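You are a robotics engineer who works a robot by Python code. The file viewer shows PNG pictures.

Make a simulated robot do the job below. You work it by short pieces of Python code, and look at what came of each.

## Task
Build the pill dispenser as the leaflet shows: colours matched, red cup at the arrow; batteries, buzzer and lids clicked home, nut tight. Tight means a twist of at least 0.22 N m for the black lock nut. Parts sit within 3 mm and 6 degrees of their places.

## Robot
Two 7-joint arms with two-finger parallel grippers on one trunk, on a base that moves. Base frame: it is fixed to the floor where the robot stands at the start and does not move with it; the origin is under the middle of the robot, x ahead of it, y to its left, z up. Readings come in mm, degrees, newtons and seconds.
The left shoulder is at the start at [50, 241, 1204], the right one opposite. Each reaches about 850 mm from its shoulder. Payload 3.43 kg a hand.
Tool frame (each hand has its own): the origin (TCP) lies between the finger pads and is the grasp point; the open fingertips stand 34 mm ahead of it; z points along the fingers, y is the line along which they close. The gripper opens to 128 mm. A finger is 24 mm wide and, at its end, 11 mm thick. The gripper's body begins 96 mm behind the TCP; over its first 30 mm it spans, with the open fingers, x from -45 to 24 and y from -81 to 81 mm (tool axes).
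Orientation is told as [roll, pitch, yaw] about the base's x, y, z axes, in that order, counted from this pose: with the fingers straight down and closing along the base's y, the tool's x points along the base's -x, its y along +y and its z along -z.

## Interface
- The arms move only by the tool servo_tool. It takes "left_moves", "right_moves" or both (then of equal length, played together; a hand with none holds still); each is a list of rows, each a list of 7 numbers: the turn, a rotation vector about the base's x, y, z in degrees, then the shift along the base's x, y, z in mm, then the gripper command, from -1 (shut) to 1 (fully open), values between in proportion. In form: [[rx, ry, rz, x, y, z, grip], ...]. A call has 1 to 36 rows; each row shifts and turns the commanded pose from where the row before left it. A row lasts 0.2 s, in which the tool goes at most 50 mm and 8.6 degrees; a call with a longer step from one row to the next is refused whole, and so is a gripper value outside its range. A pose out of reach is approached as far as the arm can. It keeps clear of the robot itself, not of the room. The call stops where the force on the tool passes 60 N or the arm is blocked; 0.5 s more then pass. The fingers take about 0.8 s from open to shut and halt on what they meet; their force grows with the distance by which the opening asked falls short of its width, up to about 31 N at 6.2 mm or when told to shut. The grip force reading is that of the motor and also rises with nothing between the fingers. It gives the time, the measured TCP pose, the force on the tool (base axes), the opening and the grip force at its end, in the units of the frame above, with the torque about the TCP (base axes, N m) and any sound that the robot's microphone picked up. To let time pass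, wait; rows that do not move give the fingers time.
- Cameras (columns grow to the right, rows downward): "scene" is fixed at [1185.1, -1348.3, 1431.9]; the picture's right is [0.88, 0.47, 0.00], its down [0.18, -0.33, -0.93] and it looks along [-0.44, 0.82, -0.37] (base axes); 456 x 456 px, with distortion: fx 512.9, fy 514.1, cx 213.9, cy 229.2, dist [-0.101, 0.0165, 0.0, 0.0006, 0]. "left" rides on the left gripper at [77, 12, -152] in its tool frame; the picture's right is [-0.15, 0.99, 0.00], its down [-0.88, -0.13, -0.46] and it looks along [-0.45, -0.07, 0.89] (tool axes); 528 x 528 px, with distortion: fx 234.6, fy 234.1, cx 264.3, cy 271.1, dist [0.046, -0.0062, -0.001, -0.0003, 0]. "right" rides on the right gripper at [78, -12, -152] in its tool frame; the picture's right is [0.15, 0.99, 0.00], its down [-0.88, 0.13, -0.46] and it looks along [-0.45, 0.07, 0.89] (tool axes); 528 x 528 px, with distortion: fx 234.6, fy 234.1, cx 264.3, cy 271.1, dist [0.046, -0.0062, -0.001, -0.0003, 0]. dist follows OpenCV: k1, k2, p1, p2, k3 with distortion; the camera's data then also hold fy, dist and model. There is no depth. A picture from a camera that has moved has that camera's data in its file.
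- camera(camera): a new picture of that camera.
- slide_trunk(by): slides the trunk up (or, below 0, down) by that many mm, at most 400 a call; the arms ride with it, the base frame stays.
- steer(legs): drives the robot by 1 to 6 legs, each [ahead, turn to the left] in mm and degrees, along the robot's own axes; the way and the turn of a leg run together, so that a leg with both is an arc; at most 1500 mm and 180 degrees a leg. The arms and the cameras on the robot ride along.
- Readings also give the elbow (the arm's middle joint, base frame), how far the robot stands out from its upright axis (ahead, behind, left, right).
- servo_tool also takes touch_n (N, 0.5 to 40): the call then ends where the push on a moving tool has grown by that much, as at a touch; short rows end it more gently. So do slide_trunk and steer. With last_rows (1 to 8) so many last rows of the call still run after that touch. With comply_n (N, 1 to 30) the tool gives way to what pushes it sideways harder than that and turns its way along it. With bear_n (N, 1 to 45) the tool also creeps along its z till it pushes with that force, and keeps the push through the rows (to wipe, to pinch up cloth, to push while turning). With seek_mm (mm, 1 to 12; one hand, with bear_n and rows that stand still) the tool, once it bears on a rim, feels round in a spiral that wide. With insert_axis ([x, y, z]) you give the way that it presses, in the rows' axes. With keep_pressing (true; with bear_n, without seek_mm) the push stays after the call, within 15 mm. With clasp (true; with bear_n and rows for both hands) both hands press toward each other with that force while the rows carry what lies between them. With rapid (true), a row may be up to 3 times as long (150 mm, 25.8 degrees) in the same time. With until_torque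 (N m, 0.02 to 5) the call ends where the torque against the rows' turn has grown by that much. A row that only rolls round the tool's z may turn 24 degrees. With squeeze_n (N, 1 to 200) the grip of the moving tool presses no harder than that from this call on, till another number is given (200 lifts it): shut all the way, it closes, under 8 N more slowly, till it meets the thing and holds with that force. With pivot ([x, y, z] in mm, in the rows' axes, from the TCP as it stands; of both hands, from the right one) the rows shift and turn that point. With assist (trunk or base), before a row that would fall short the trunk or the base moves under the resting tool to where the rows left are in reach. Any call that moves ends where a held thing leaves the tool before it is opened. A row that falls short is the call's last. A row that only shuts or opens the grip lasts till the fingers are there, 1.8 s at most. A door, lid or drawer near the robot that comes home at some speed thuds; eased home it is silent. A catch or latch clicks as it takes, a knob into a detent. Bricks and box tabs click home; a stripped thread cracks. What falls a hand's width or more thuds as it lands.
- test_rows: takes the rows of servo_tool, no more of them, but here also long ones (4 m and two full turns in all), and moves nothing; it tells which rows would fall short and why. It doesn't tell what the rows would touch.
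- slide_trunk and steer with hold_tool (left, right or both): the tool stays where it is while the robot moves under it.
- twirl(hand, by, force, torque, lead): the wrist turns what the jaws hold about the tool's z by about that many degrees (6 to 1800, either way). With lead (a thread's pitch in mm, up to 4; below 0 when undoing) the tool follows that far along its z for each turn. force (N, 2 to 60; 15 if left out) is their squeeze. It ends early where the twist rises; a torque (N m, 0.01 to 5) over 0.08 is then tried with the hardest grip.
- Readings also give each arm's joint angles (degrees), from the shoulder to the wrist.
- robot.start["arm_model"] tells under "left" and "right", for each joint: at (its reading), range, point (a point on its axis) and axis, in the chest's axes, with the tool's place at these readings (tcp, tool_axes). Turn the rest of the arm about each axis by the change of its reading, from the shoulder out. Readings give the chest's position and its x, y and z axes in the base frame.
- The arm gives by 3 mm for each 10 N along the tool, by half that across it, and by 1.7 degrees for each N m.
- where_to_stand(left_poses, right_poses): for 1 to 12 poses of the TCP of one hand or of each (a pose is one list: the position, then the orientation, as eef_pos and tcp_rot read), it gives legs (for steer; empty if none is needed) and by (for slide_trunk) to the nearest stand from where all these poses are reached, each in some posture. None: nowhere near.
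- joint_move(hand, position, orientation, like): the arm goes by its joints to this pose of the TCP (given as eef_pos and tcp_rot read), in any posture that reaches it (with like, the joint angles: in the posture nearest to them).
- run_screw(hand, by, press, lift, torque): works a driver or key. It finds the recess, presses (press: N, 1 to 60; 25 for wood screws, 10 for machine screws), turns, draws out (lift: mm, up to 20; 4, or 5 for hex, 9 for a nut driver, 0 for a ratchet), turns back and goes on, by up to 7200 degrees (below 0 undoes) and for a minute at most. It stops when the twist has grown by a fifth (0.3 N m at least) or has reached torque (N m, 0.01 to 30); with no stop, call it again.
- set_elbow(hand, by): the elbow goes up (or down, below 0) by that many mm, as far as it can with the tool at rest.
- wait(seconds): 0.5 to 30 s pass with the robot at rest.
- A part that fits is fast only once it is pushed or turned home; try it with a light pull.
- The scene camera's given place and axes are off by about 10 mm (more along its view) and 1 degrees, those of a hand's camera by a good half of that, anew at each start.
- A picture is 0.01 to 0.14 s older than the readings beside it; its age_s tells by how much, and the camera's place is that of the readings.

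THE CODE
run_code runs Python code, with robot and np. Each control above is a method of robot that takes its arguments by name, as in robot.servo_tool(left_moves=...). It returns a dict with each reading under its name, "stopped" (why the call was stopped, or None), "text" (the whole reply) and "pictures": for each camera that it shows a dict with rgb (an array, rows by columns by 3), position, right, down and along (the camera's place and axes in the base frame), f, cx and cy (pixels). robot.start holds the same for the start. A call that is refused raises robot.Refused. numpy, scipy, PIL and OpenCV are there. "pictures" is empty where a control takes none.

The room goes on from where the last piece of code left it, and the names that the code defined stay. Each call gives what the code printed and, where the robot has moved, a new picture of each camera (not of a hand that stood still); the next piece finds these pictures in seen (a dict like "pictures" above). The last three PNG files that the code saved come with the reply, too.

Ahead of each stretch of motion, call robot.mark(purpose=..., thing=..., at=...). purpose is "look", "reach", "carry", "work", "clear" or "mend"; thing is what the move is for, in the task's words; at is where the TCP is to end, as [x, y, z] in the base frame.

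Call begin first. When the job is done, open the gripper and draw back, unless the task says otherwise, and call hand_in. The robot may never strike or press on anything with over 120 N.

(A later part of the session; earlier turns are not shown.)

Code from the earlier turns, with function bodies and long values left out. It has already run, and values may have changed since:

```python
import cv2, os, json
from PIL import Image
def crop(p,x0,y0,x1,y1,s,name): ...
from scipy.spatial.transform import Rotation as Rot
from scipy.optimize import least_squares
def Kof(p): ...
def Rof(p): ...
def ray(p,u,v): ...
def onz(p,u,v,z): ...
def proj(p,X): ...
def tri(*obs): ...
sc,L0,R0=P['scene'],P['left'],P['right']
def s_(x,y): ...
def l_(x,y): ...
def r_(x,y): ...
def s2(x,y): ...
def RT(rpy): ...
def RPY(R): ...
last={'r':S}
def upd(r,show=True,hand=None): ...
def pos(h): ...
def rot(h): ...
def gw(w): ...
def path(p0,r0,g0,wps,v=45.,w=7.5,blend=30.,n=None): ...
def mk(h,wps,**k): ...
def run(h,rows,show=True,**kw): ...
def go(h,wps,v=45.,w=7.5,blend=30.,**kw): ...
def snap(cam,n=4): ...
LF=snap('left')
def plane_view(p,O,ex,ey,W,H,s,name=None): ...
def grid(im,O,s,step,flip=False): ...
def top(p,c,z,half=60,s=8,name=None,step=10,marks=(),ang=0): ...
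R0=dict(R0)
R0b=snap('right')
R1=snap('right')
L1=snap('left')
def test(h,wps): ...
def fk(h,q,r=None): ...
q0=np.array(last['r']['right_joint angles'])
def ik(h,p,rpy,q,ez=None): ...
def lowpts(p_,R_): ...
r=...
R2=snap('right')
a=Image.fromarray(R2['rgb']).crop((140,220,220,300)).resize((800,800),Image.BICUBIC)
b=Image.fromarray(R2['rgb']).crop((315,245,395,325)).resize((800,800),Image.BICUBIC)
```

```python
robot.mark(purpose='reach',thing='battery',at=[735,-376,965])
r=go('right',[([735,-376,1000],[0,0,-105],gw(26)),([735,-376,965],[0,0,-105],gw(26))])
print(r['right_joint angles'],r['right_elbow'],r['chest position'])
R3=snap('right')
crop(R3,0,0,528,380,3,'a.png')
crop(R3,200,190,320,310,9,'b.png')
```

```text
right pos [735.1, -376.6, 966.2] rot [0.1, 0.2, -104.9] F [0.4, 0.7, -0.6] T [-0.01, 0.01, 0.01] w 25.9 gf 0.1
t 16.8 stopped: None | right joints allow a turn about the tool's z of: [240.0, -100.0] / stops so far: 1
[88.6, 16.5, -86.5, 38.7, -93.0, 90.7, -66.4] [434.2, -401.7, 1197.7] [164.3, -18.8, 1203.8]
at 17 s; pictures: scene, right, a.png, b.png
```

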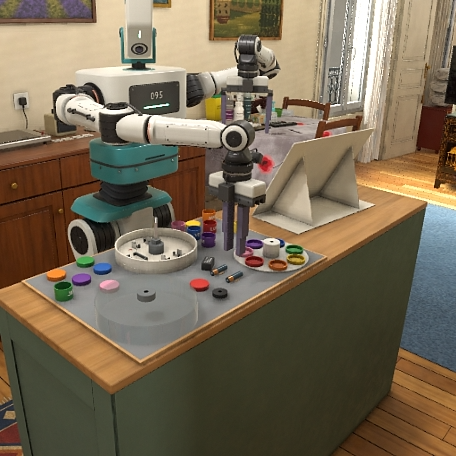

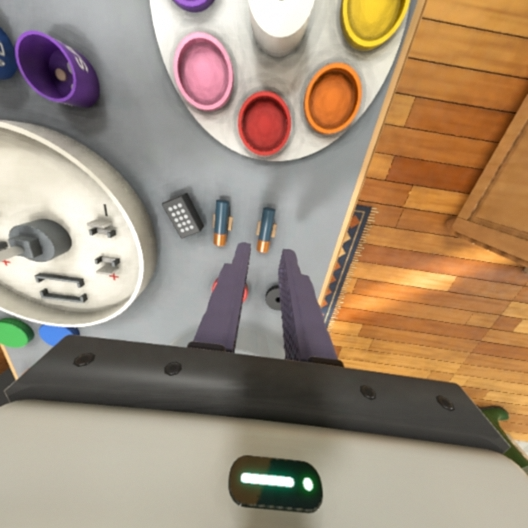

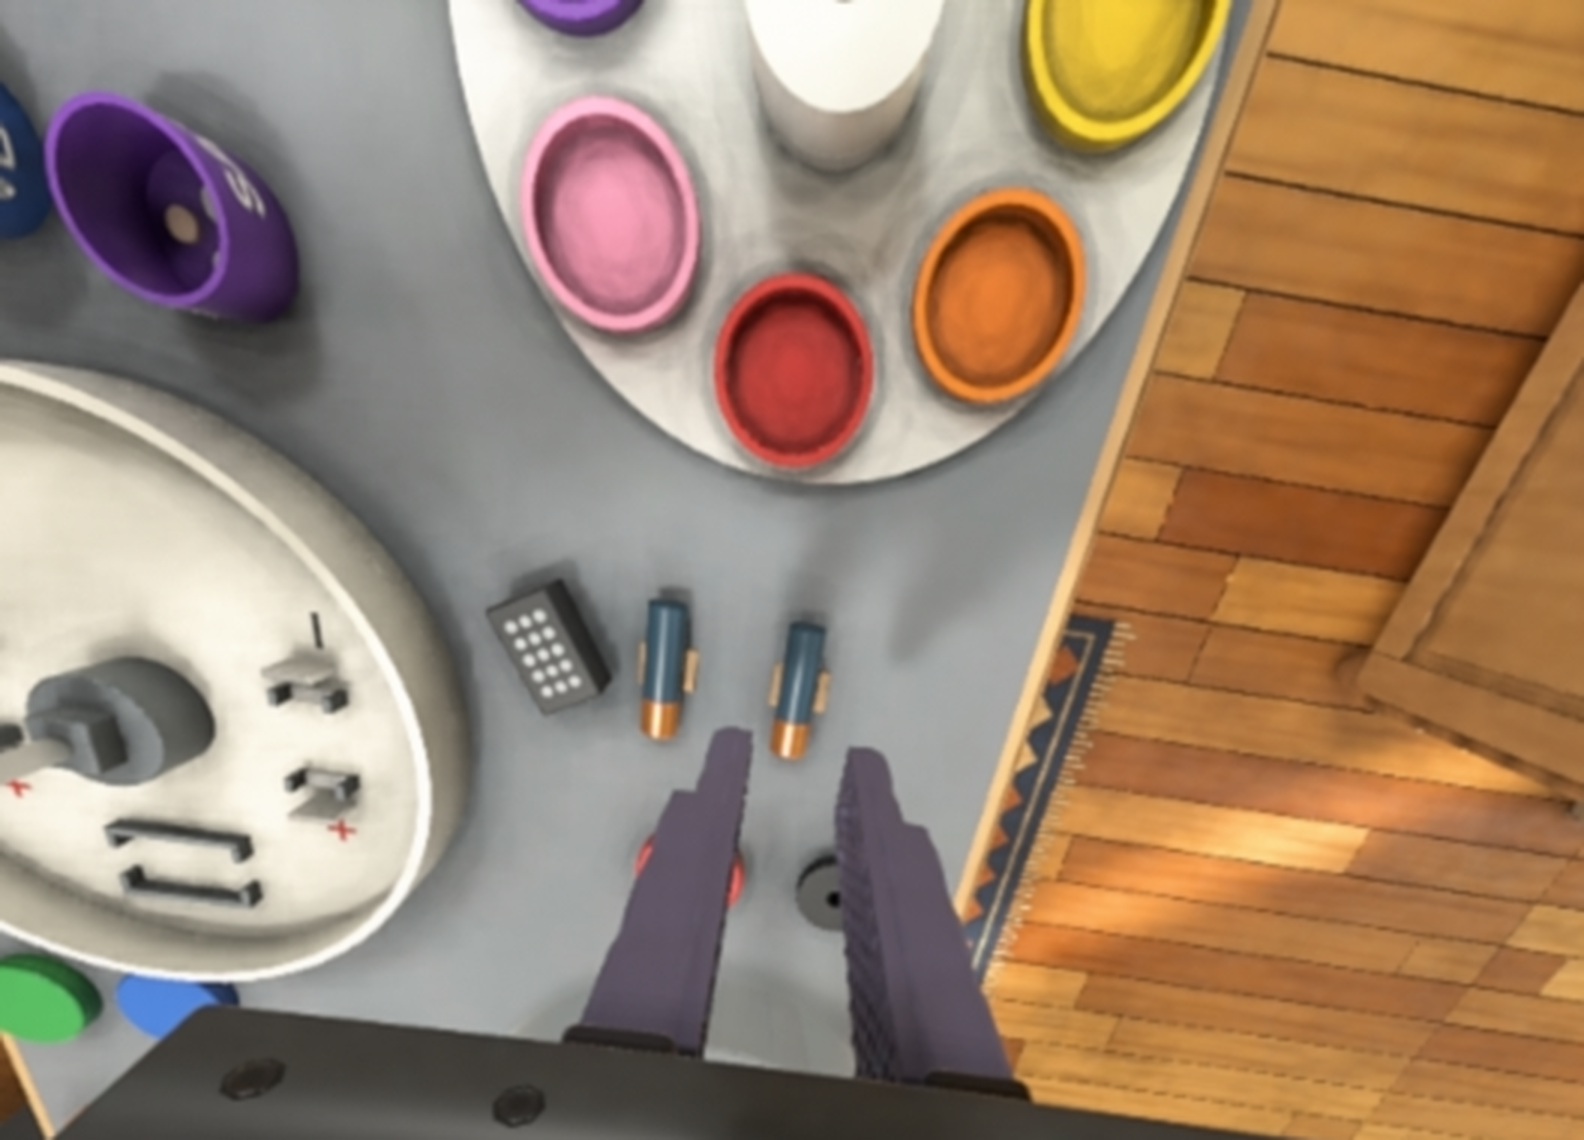

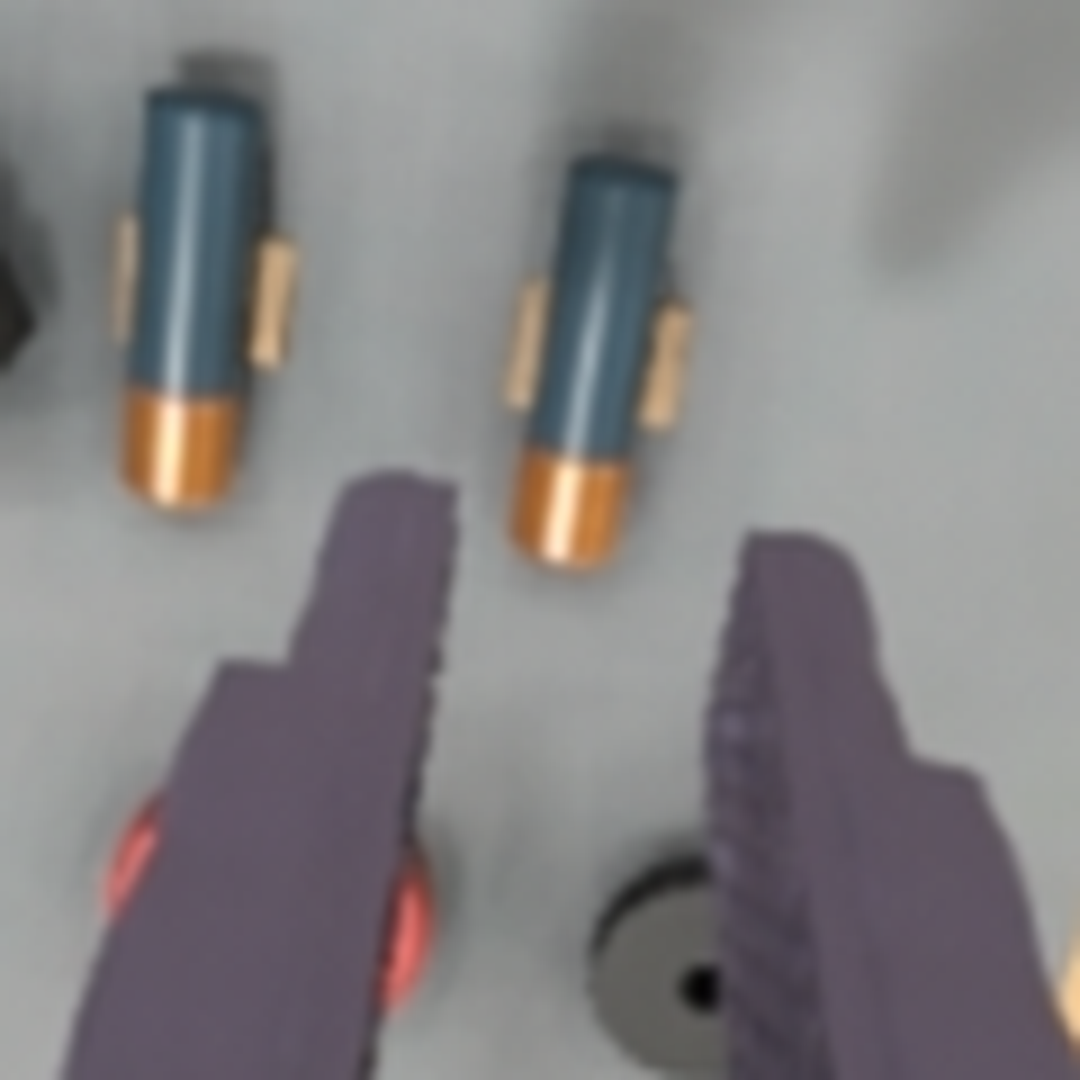

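```python
from scipy.ndimage import map_coordinates,gaussian_filter
R0['rgb']=R0b['rgb']
for p in (R0,R1,R2,R3):
    Rt=RT(p['rpy']);print(Rt.T@(p['position']-p['tcp']),np.round(Rof(p)@Rt,4).ravel().tolist())
Rt=RT(R3['rpy']);CN_t=np.mean([RT(p['rpy']).T@(p['position']-p['tcp']) for p in (R0,R1,R2,R3)],0)
CN_R=Rot.from_matrix([Rof(p)@RT(p['rpy']) for p in (R0,R1,R2,R3)]).mean().as_matrix()
CAL=np.zeros(6)
def cam(p,cal=None,d=None,tool=False):
    cal=CAL if cal is None else cal
    d=p.get('d',np.zeros(6)) if d is None else d
    Rt=Rot.from_rotvec(np.radians(d[3:])).as_matrix()@RT(p['rpy']);t=p['tcp']+d[:3]
    if tool: Rt=np.eye(3);t=np.zeros(3)
    Rc=CN_R@Rot.from_rotvec(np.radians(cal[3:])).as_matrix().T@Rt.T
    q=dict(p);q['position']=t+Rt@(CN_t+cal[:3]);q['right'],q['down'],q['along']=Rc;return q
ct=cam(R2,tool=True)
print(proj(ct,[[12,-64,34],[-12,-64,34],[12,64,34],[-12,64,34],[12,-13,34],[12,13,34],[-12,13,34]]))
FT=np.array([[140+49.8-.5,220+14.6-.5],[140+49.7-.5,220+39.7-.5],[315+26.2-.5,245+12.9-.5],[315+18.4-.5,245+35.4-.5],[200+459/9-.5,190+485/9-.5],[200+747/9-.5,190+531/9-.5],[200+703/9-.5,190+715/9-.5]])
print(FT)
def multi(ps,c,z,half,s,name,ang=-15,step=10,marks=()):
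    ims=[top(cam(p),c,z,half,s,None,step,marks,ang) for p in ps]
    n=2 if len(ims)>1 else 1
    while len(ims)%n: ims.append(ims[0]*0)
    Image.fromarray(np.vstack([np.hstack(ims[i:i+n]) for i in range(0,len(ims),n)])).save(name)
multi([R0,R1,R2,R3],[560,-370],875,180,2,'a.png',step=20)
```

```text
[  76.68  -11.5  -152.18] [0.1477, 0.989, -0.0026, -0.8797, 0.1301, -0.4573, -0.452, 0.0698, 0.8893]
[  79.46  -10.79 -152.88] [0.1456, 0.9894, 0.0032, -0.8802, 0.131, -0.456, -0.4516, 0.0636, 0.89]
[  77.75  -11.2  -153.8 ] [0.1446, 0.9895, 0.0009, -0.8809, 0.1292, -0.4553, -0.4507, 0.065, 0.8903]
[  79.23  -11.98 -152.35] [0.1448, 0.9895, -0.0003, -0.8817, 0.129, -0.4538, -0.4488, 0.0659, 0.8912]
[[188.71 230.02]
 [188.78 256.7 ]
 [340.44 251.25]
 [332.57 275.72]
 [250.86 238.87]
 [281.53 243.16]
 [276.68 268.36]]
[[189.3  234.1 ]
 [189.2  259.2 ]
 [340.7  257.4 ]
 [332.9  279.9 ]
 [250.5  243.39]
 [282.5  248.5 ]
 [277.61 268.94]]
at 17 s; pictures: a.png
```

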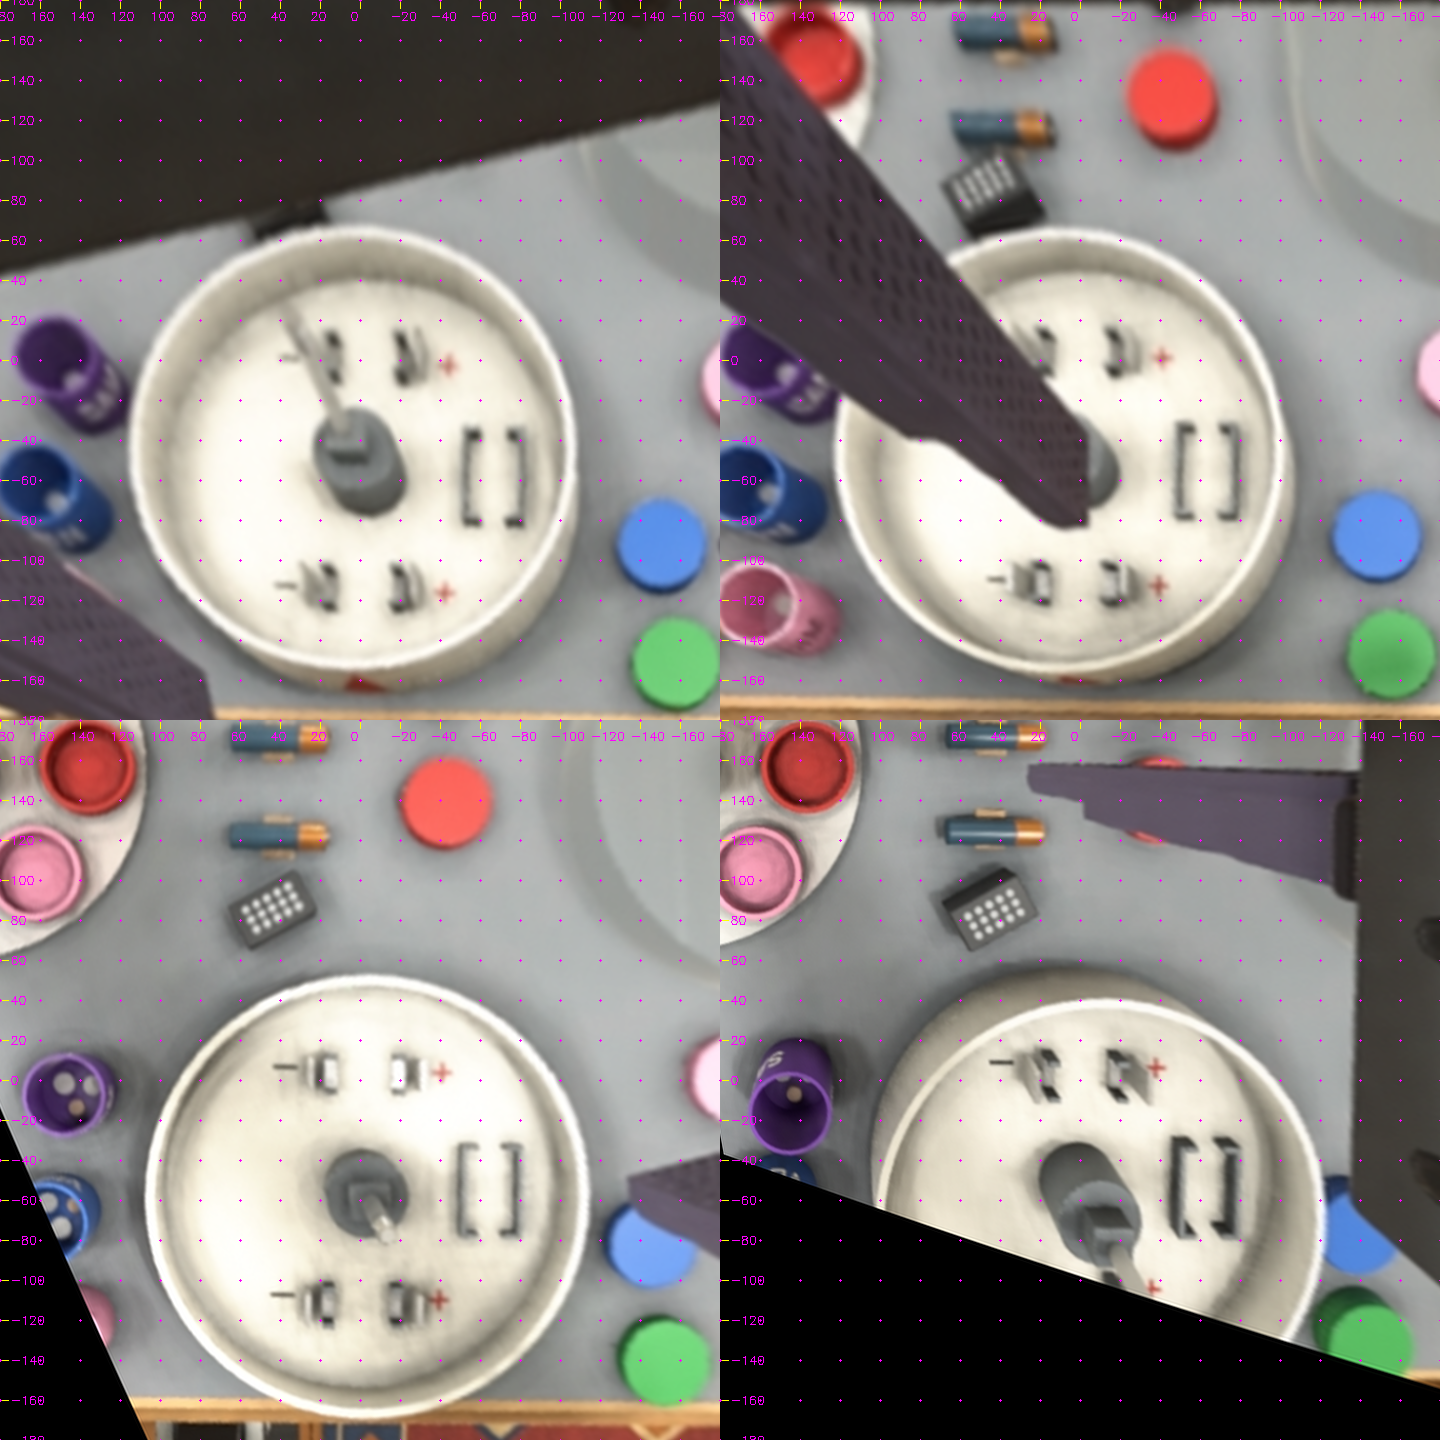

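```python
def tool_from_cam(p,t=None,R=None):
    t=CN_t if t is None else t;R=CN_R if R is None else R
    Rt=Rof(p).T@R;U,_,V=np.linalg.svd(Rt);Rt=U@V
    return p['position']-Rt@t,RPY(Rt)
print(CN_t)
for p in (R0,R0b,R1,R2,R3):
    print(p['position'],tool_from_cam(p),p['tcp'],p['rpy'])
for p in (L0,LF,L1): print(p['position'],Rof(p)[:,2]*100)
r=robot.camera(camera='right');print(r['text']);print(r['pictures']['right']['position'])
print(fk('right',last['r']['right_joint angles'])[0],RPY(fk('right',last['r']['right_joint angles'])[1]))
```

```text
[  78.28  -11.37 -152.8 ]
[ 236.8 -411.3 1257.4] (array([ 315.31, -399.69, 1104.73]), array([ 0.08, -0.09,  0.02])) [ 313.5 -400.2 1105.2] [-0.1  0.  -0.1]
[ 236.8 -411.3 1257.3] (array([ 315.31, -399.68, 1104.63]), array([ 0.09, -0.09,  0.02])) [ 313.5 -400.3 1105.2] [-0.1  0.  -0.1]
[ 298.  -472.8 1257.1] (array([ 376.62, -480.01, 1104.22]), array([ -0.06,   0.05, -13.4 ])) [ 377.6 -480.4 1104.1] [  0.1   0.1 -13.4]
[ 588.4 -341.6 1263.5] (array([ 599.18, -420.11, 1110.77]), array([ -0.24,  -0.09, -89.96])) [ 599.2 -419.6 1109.8] [ -0.2  -0.1 -89.9]
[ 743.5 -297.4 1118.8] (array([ 734.81, -375.2 ,  965.58]), array([   0.11,    0.33, -104.95])) [ 735.1 -376.6  966.2] [   0.1    0.2 -104.9]
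[ 288.6  -57.1 1296.2] [ -0.05  45.46 -89.07]
[ 482.   293.9 1129.5] [ 12.28  98.26 -13.93]
[ 488.5  226.7 1282. ] [ -0.3   45.77 -88.91]
taken
[ 743.5 -297.4 1118.8]
[ 735.48 -375.77  965.19] [   0.07    0.31 -104.92]
at 17 s; pictures: none, as the robot has not moved
```

```python
CN_t=np.array([78.2,-11.6,-152.4])
def fuse(p):
    if 'raw' not in p: p['raw']=(p['tcp'].copy(),p['rpy'].copy())
    t,r=tool_from_cam(p);r0=p['raw'][1];r=r0+(r-r0+180)%360-180
    p['tcp']=(t+p['raw'][0])/2;p['rpy']=(r+r0)/2;return p
for p in (R0,R1,R2,R3): fuse(p)
_snap=snap
def snap(c='right',n=4):
    p=_snap(c,n)
    if c=='right': fuse(p);p['w']=last['r']['right_grip_width']
    return p
def samp(p,uv,sig=0.5):
    k='g%.1f'%sig
    if k not in p: p[k]=gaussian_filter(p['rgb'].astype(float),(sig,sig,0))
    return np.stack([map_coordinates(p[k][...,c],[uv[:,1],uv[:,0]],order=3,mode='nearest') for c in range(3)],1)
def fproj(q,X):
    c=(np.atleast_2d(X)-q['position'])@Rof(q).T
    x=c[:,0]/c[:,2];y=c[:,1]/c[:,2];r2=x*x+y*y;k1,k2,p1,p2,k3=q['dist'];f=1+k1*r2+k2*r2*r2
    return np.stack([q['f']*(x*f+2*p1*x*y+p2*(r2+2*x*x))+q['cx'],q['fy']*(y*f+p1*(r2+2*y*y)+2*p2*x*y)+q['cy']],1)
def undist(p,uv):
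    n=cv2.undistortPointsIter(np.array(uv,float).reshape(-1,1,2),Kof(p),np.array(p['dist'],float),None,None,(3,50,1e-9))[:,0]
    return np.c_[n,np.ones(len(n))]
def back(q,n,z):
    d=n@Rof(q);return q['position']+d*((z-q['position'][2])/d[:,2])[:,None]
def blob(p,uv,rad,fn):
    """weighted centroid of fn(rgb) round uv"""
    uv=np.array(uv,float)
    for it in range(5):
        g=np.mgrid[-rad:rad+.01:.25,-rad:rad+.01:.25].reshape(2,-1).T;g=g[np.hypot(*g.T)<=rad]
        w=fn(samp(p,uv+g));lo=np.percentile(w,30);w=np.clip(w-lo-0.25*(w.max()-lo),0,None)
        uv=uv+(g*w[:,None]).sum(0)/w.sum()
    return uv
red=lambda c:c[:,0]-(c[:,1]+c[:,2])/2
dark=lambda c:-c.mean(1)
bright=lambda c:c.mean(1)
def uvpt(c,u,v,ang=-15):
    a=np.radians(ang);return np.array([c[0]+u*np.cos(a)-v*np.sin(a),c[1]+u*np.sin(a)+v*np.cos(a)])
PIC=[R0,R1,R2,R3]
OBS=[]  # (pic index, name, uv)
def addpt(i,name,u,v,fn,rad,z=875,c=(560,-370)):
    uv0=fproj(cam(PIC[i]),np.r_[uvpt(c,u,v),z])[0];uv=blob(PIC[i],uv0,rad,fn);OBS.append((i,name,uv));print(i,name,uv0,uv)
addpt(0,'plusF',-2.5,-44.5,red,4);addpt(0,'plusN',-116.5,-42.5,red,4);addpt(0,'minN',-112.5,37,dark,2.5)
addpt(1,'plusF',1,-41,red,4);addpt(1,'plusN',-112.5,-39.5,red,4);addpt(1,'minN',-109.5,42,dark,3)
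addpt(2,'plusF',3.5,-41,red,4);addpt(2,'plusN',-110,-39.5,red,4);addpt(2,'minN',-107.5,39,dark,5.5);addpt(2,'minF',6.5,37.5,dark,5.5)
addpt(3,'plusF',6,-38,red,5);addpt(3,'minF',9,39.5,dark,7);addpt(3,'plusN',-104.5,-36,red,4)
for nm,(a,b) in dict(d1=((-39.4,18.1),(511/3,627/3)),d2=((-27.7,-3),(547/3,692/3)),d3=((-37.6,-8.3),(574/3,682/3)),d4=((-49.2,12.7),(511/3,627/3))).items(): pass
for u,v in ((511,627),(538,616),(547,692),(574,682)):
    uv=blob(R3,[u/3-.5,v/3-.5],2.2,bright);print(uv,back(cam(R3),undist(R3,uv),895))
for u,v in ((-39.4,18.1),(-27.7,-3),(-37.6,-8.3),(-49.2,12.7)):
    uv=blob(R2,fproj(R2,np.r_[uvpt([690,-365],u,v),878])[0],1.8,bright);print(uv,back(cam(R2),undist(R2,uv),895))
```

```text
0 plusF [241.93 319.1 ] [242.34 319.37]
0 plusN [265.   274.28] [265.29 274.75]
0 minN [302.34 290.51] [301.78 290.32]
1 plusF [308.63 294.42] [308.37 294.12]
1 plusN [326.77 239.19] [326.64 238.67]
1 minN [372.11 248.38] [371.38 247.72]
2 plusF [236.83 194.93] [236.72 195.12]
2 plusN [164.84 161.34] [164.55 161.6 ]
2 minN [178.88 101.62] [178.2  103.57]
2 minF [257.64 143.26] [256.98 144.4 ]
3 plusF [113.67 276.92] [113.57 276.28]
3 minF [105.68 210.5 ] [104.98 213.56]
3 plusN [  5.09 262.36] [  5.39 261.86]
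[169.93 208.61] [[ 651.18 -335.52  895.  ]]
[179.32 204.88] [[ 660.75 -333.12  895.  ]]
[181.93 230.02] [[ 656.49 -356.72  895.  ]]
[191.07 226.66] [[ 666.13 -354.41  895.  ]]
[312.26 153.81] [[ 653.23 -337.37  895.  ]]
[312.16 171.81] [[ 658.69 -359.53  895.  ]]
[304.82 172.62] [[ 648.55 -362.04  895.  ]]
[304.69 154.69] [[ 643.11 -339.89  895.  ]]
at 17 s; pictures: none, as the robot has not moved
```

```python
OBS=[o for o in OBS if not o[1].startswith('min')]
for nm,a,b in (('d1',[169.93,208.61],[304.69,154.69]),('d2',[179.32,204.88],[312.26,153.81]),('d3',[181.93,230.02],[304.82,172.62]),('d4',[191.07,226.66],[312.16,171.81])):
    OBS+= [(3,nm,np.array(a)),(2,nm,np.array(b))]
OBS+=[(2,'nut',blob(R2,[1030/3-.5,733/3-.5],3,dark)),(3,'nut',np.array([200+700/9-.5,190+988/9-.5]))]
# floor matches
sift=cv2.SIFT_create(contrastThreshold=0.02)
def floor_feats(p):
    q=cam(p);O=[-400,400,0];s=0.4
    im=plane_view(q,O,[0,-1,0],[1,0,0],2000,2400,s)
    k,d=sift.detectAndCompute(cv2.cvtColor(im,cv2.COLOR_RGB2GRAY),None)
    X=np.array([[O[0]+(a.pt[1]+.5)/s,O[1]-(a.pt[0]+.5)/s,0] for a in k]);return X,d,fproj(q,X),im
FF=[floor_feats(p) for p in PIC]
FL=[]
for i in range(4):
    for j in range(i+1,4):
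        m=cv2.BFMatcher().knnMatch(FF[i][1],FF[j][1],k=2)
        g=[(a.queryIdx,a.trainIdx) for a,b in m if a.distance<0.75*b.distance and np.linalg.norm(FF[i][0][a.queryIdx]-FF[j][0][a.trainIdx])<35]
        g=[(a,b) for a,b in g if 5<FF[i][2][a].min() and FF[i][2][a].max()<520 and 5<FF[j][2][b].min() and FF[j][2][b].max()<520]
        print(i,j,len(g),np.median([FF[i][0][a]-FF[j][0][b] for a,b in g],0) if g else '')
        if len(g)>=5: FL.append((i,j,undist(PIC[i],[FF[i][2][a] for a,b in g]),undist(PIC[j],[FF[j][2][b] for a,b in g])))
def visible(p,uv):
    ok=(uv.min(1)>2)&(uv[:,0]<525)&(uv[:,1]<332+ (uv[:,0]-65)*0.115)
    # fingers
    q=cam(p,tool=True);w=p.get('w',128)/2;m=np.zeros((528,528),np.uint8)
    for sg in(-1,1):
        for z0,z1,t0,t1 in ((34,10,11,13),(12,-96,19,30)):
            pts=[[x,sg*(w+y),z] for x in(-12.5,12.5) for z,t in((z0,t0),(z1,t1)) for y in(0,t)]
            cv2.fillConvexPoly(m,cv2.convexHull(fproj(q,np.array(pts,float)).round().astype(np.int32)),1)
    m=cv2.dilate(m,np.ones((p.get('dil',11),)*2,np.uint8));u=np.clip(uv.round().astype(int),0,527)
    return ok&(m[u[:,1],u[:,0]]==0)
def edges(p,c,z,r,d=3,n=48,arc=None,fn=None,q=None,minstr=4):
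    q=q or cam(p);out=[]
    angs=np.linspace(0,2*np.pi,n,endpoint=False) if arc is None else np.radians(np.linspace(arc[0],arc[1],n))
    rr=np.arange(r-d,r+d+.01,0.1)
    mid=fproj(q,np.c_[c[0]+r*np.cos(angs),c[1]+r*np.sin(angs),np.full(len(angs),z)]);vis=visible(p,mid)
    if not vis.any(): return np.zeros((0,2))
    angs=angs[vis]
    X=np.stack([c[0]+rr[None]*np.cos(angs)[:,None],c[1]+rr[None]*np.sin(angs)[:,None],np.full((len(angs),len(rr)),z)],-1)
    UV=fproj(q,X.reshape(-1,3));C=samp(p,UV);UV=UV.reshape(len(angs),-1,2)
    if fn: g=-np.gradient(fn(C).reshape(len(angs),-1),axis=1)*10
    else: g=np.linalg.norm(np.gradient(C.reshape(len(angs),-1,3),axis=1),axis=2)*10
    for a in range(len(angs)):
        k=g[a].argmax()
        if 0<k<len(rr)-1 and g[a,k]>minstr: out.append(UV[a,k])
    return np.array(out).reshape(-1,2)
def fitc(p,c,z,r,d=3,fixr=False,it=2,show=True,**k):
    q=k.get('q') or cam(p);c=np.array(c[:2],float)
    for i in range(it):
        uv=edges(p,c,z,r,d if i==0 else min(d,1.8),**k)
        if len(uv)<6: return None
        X=back(q,undist(p,uv),z)[:,:2]
        s=least_squares(lambda x:np.hypot(*(X-x[:2]).T)-(r if fixr else x[2]),np.r_[c,r],loss='cauchy',f_scale=0.3)
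        c=s.x[:2];r=r if fixr else s.x[2]
    if show: print('c',c,'r %.2f n %d med %.2f'%(r,len(uv),np.median(abs(s.fun))))
    return c,r,uv
for i,p in enumerate(PIC):
    p.setdefault('w',128 if i<3 else 26)
multi([R0,R1,R2,R3],[570,-370],882,360,1,'a.png',step=40)
```

```text
0 1 217 [-2.58 -3.61  0.  ]
0 2 10 [-17.33   4.34   0.  ]
0 3 0 
1 2 3 [-15.62   8.4    0.  ]
1 3 0 
2 3 33 [-0.67  3.94  0.  ]
at 17 s; pictures: a.png
```

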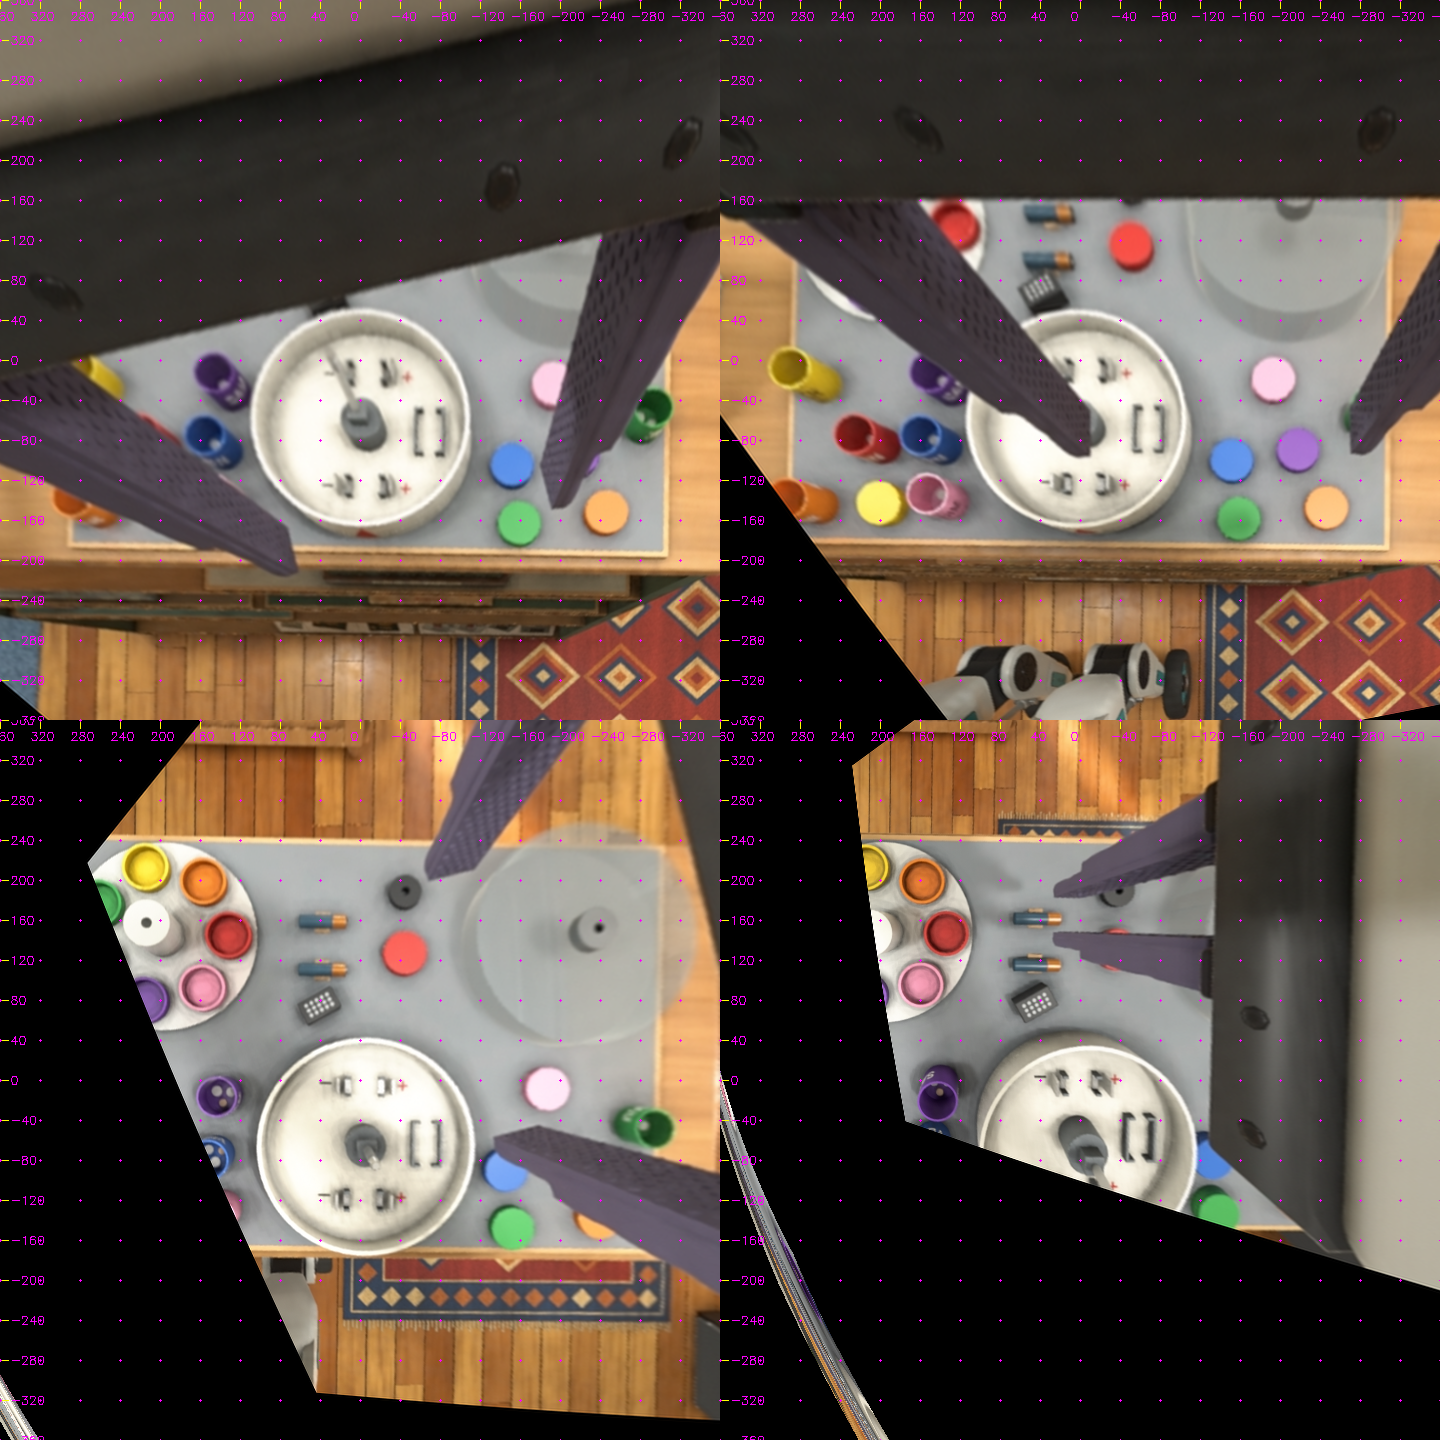

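```python
C0=(570,-370)
lidfn=dict(green=lambda c:c[:,1]*1.5-c[:,0]*.75-c[:,2]*.25,blue=lambda c:c[:,2]*1.5-c[:,0],pink=lambda c:c[:,0]+c[:,2],red=lambda c:c[:,0]*1.5-c[:,1],orange=lambda c:c[:,0]*1.5-c[:,2]*.5+c[:,1]*.3,purple=lambda c:c[:,2]*1.2+c[:,0]*.5-c[:,1],yellow=lambda c:c[:,0]+c[:,1]-c[:,2]*.5)
CO=[] # (pic, name, normalized edge points)
CIR={} # name -> [x,y,group]
GRP={'lid':[882.,21.5]}
def addc(i,name,grp,c,d=4,**k):
    z,r=GRP[grp];f=fitc(PIC[i],c,z,r,d,show=False,**k)
    if f is None: print(i,name,'none');return
    print(i,name,f[0],'%.2f'%f[1],len(f[2]));CO.append((i,name,undist(PIC[i],f[2])));CIR[name]=[*f[0],grp]
for i,l in ((0,dict(green=(-162,-160),blue=(-105,-152),orange=(-151,-246))),(1,dict(green=(-158,-158),blue=(-100,-152),orange=(-147,-247),purple=(-89,-218),pink=(-19,-193),red=(114,-51),yellow=(-142,202))),(2,dict(green=(-148,-153),pink=(-9,-187),red=(127,-45)))):
    for n,(u,v) in l.items(): addc(i,n+'_lid','lid',uvpt(C0,u,v),fn=lidfn[n])
FTX=np.array([[12,-64,34],[-12,-64,34],[12,64,34],[-12,64,34],[12,-13,34],[12,13,34]],float);FTU=FT[:6]
PTS={}
def BA(useft=True,verbose=True):
    global CAL
    names=sorted({o[1] for o in OBS})
    for n in names:
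        if n not in PTS: PTS[n]=tri(*[(cam(PIC[i]),*uv) for i,m,uv in OBS if m==n])[0]
    cn=sorted({o[1] for o in CO});gn=sorted({CIR[n][2] for n in cn});NP=len(PIC)
    x0=np.r_[CAL,np.concatenate([p.get('d',np.zeros(6)) for p in PIC]),np.concatenate([PTS[n] for n in names]),np.concatenate([CIR[n][:2] for n in cn]),np.concatenate([GRP[g] for g in gn]),0,0,0,0]
    def un(x):
        k=6;D=x[k:k+6*NP].reshape(-1,6);k+=6*NP;X=dict(zip(names,x[k:k+3*len(names)].reshape(-1,3)));k+=3*len(names)
        C=dict(zip(cn,x[k:k+2*len(cn)].reshape(-1,2)));k+=2*len(cn);G=dict(zip(gn,x[k:k+2*len(gn)].reshape(-1,2)));return x[:6],D,X,C,G,x[-4:]
    def rob(e): return np.sign(e)*np.sqrt(4*np.log1p(e*e/4))
    def f(x,parts=False):
        cal,D,X,C,G,e=un(x);Q=[cam(p,cal,d) for p,d in zip(PIC,D)];out={}
        out['prior']=np.r_[cal[:3]/4,cal[3:]/0.5,(D[:,:3]/0.5).ravel(),(D[:,3:]/0.07).ravel(),e/[.7,.5,1.,4]]
        out['pts']=rob(np.concatenate([(fproj(Q[i],X[n])[0]-uv)/0.3 for i,n,uv in OBS]))
        o=[]
        for i,n,nn in CO:
            z,r=G[CIR[n][2]];Y=back(Q[i],nn,z);sc_=np.linalg.norm(Y-Q[i]['position'],axis=1)/235
            o.append((np.hypot(*(Y[:,:2]-C[n]).T)-r)/sc_/0.3)
        out['cir']=np.concatenate([rob(a)*min(1,np.sqrt(8/len(a))) for a in o])
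        o=[]
        for i,j,a,b in FL:
            Y=back(Q[i],a,e[3]);Z=back(Q[j],b,e[3]);o.append(rob((Y-Z)[:,:2].ravel()/2.5)*min(1,np.sqrt(12/len(a))))
        out['floor']=np.concatenate(o)
        F=FTX.copy();F[:,0]+=np.sign(F[:,0])*e[0];F[:,1]+=np.sign(F[:,1])*e[1];F[:,2]+=e[2]
        out['ft']=((fproj(cam(PIC[0],cal,tool=True),F)-FTU)/(0.5 if useft else 500)).ravel()
        return out if parts else np.concatenate(list(out.values()))
    s=least_squares(f,x0,x_scale='jac',max_nfev=40);cal,D,X,C,G,e=un(s.x)
    cov=np.linalg.pinv(s.jac.T@s.jac);sd=np.sqrt(np.diag(cov))
    CAL=cal.copy()
    for p,d in zip(PIC,D): p['d']=d.copy()
    PTS.update({k:v.copy() for k,v in X.items()})
    for n in cn: CIR[n][:2]=list(C[n])
    for g in gn: GRP[g]=list(G[g])
    if verbose:
        print('CAL',cal,'sd',sd[:6],'extra',e);print(D)
        print({k:round(float(np.sqrt(np.mean(v**2))),2) for k,v in f(s.x,True).items()},f(s.x,True)['ft']*(0.5 if useft else 500))
        print({k:v.round(1).tolist() for k,v in PTS.items()});print({k:np.round(v[:2],1).tolist() for k,v in CIR.items()});print({k:np.round(v,2).tolist() for k,v in GRP.items()})
BA(False);BA(True)
```

```text
0 green_lid [ 371.27 -481.86] 21.22 48
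0 blue_lid [ 429.66 -490.11] 21.33 42
0 orange_lid [ 359.71 -568.99] 21.62 32
1 green_lid [ 375.65 -482.6 ] 21.19 48
1 blue_lid [ 434.03 -490.87] 21.14 48
1 orange_lid [ 363.62 -570.15] 21.24 48
1 purple_lid [ 427.12 -557.62] 20.77 48
1 pink_lid [ 501.6 -552.1] 21.36 48
1 red_lid [ 669.51 -449.08] 21.63 48
1 yellow_lid [ 484.04 -138.63] 21.87 48
2 green_lid [ 386.73 -479.19] 21.05 48
2 pink_lid [ 512.7  -549.16] 21.51 48
2 red_lid [ 681.21 -446.5 ] 21.63 48
CAL [ 4.36 -0.02  0.1   0.56 -0.33 -0.71] sd [1.26 1.22 3.75 0.06 0.08 0.22] extra [-0.    0.   -0.    0.15]
[[ 0.1   0.51 -0.32  0.05  0.05  0.04]
 [-0.2  -0.61  0.14 -0.03 -0.03 -0.02]
 [ 0.08  0.21 -0.34 -0.02 -0.03  0.  ]
 [ 0.02 -0.11  0.52  0.01  0.07 -0.01]]
{'prior': 0.63, 'pts': 0.46, 'cir': 0.25, 'floor': 0.31, 'ft': 0.0} [ 1.05 -1.03  0.81  0.05 -0.07 -1.16 -0.45  0.29  1.31 -0.7  -0.31 -1.13]
{'d1': [642.0, -336.7, 877.1], 'd2': [652.5, -334.0, 877.3], 'd3': [648.0, -359.8, 876.9], 'd4': [658.5, -357.1, 877.1], 'nut': [742.1, -461.1, 872.1], 'plusF': [549.5, -410.2, 869.8], 'plusN': [437.8, -380.5, 869.5]}
{'green_lid': [375.8, -485.9], 'blue_lid': [436.9, -493.9], 'orange_lid': [364.7, -577.5], 'purple_lid': [431.0, -563.6], 'pink_lid': [508.5, -556.9], 'red_lid': [682.2, -447.0], 'yellow_lid': [482.7, -129.7]}
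{'lid': [867.18, 22.23]}
CAL [ 4.69  0.28  0.41  0.56 -0.34 -0.67] sd [0.53 0.33 1.34 0.06 0.07 0.1 ] extra [-0.52  0.48 -0.02  0.04]
[[ 0.14  0.59 -0.32  0.05  0.05  0.04]
 [-0.2  -0.66  0.14 -0.03 -0.03 -0.02]
 [ 0.01  0.2  -0.29 -0.02 -0.02  0.01]
 [ 0.05 -0.12  0.47  0.01  0.07 -0.01]]
{'prior': 0.67, 'pts': 0.45, 'cir': 0.25, 'floor': 0.31, 'ft': 0.32} [ 0.03 -0.08 -0.12 -0.13  0.02 -0.17 -0.01  0.23  0.3   0.19 -0.21 -0.09]
{'d1': [642.3, -336.5, 876.6], 'd2': [652.8, -333.8, 876.7], 'd3': [648.2, -359.6, 876.4], 'd4': [658.8, -356.9, 876.5], 'nut': [742.3, -461.1, 871.5], 'plusF': [549.6, -410.0, 869.2], 'plusN': [437.8, -380.2, 868.9]}
{'green_lid': [375.7, -485.7], 'blue_lid': [436.8, -493.7], 'orange_lid': [364.5, -577.3], 'purple_lid': [430.9, -563.5], 'pink_lid': [508.5, -556.8], 'red_lid': [682.4, -447.0], 'yellow_lid': [482.9, -129.3]}
{'lid': [866.58, 22.26]}
at 17 s; pictures: none, as the robot has not moved
```

```python
multi([R0,R1,R2,R3],[500,-357],895,120,3,'a.png',step=20)
multi([R1,R2,R3],[690,-370],866,80,4.5,'b.png',step=10)
multi([R2,R3],[760,-215],868,110,3.5,'c.png',step=20)
```

```text
at 17 s; pictures: a.png, b.png, c.png
```

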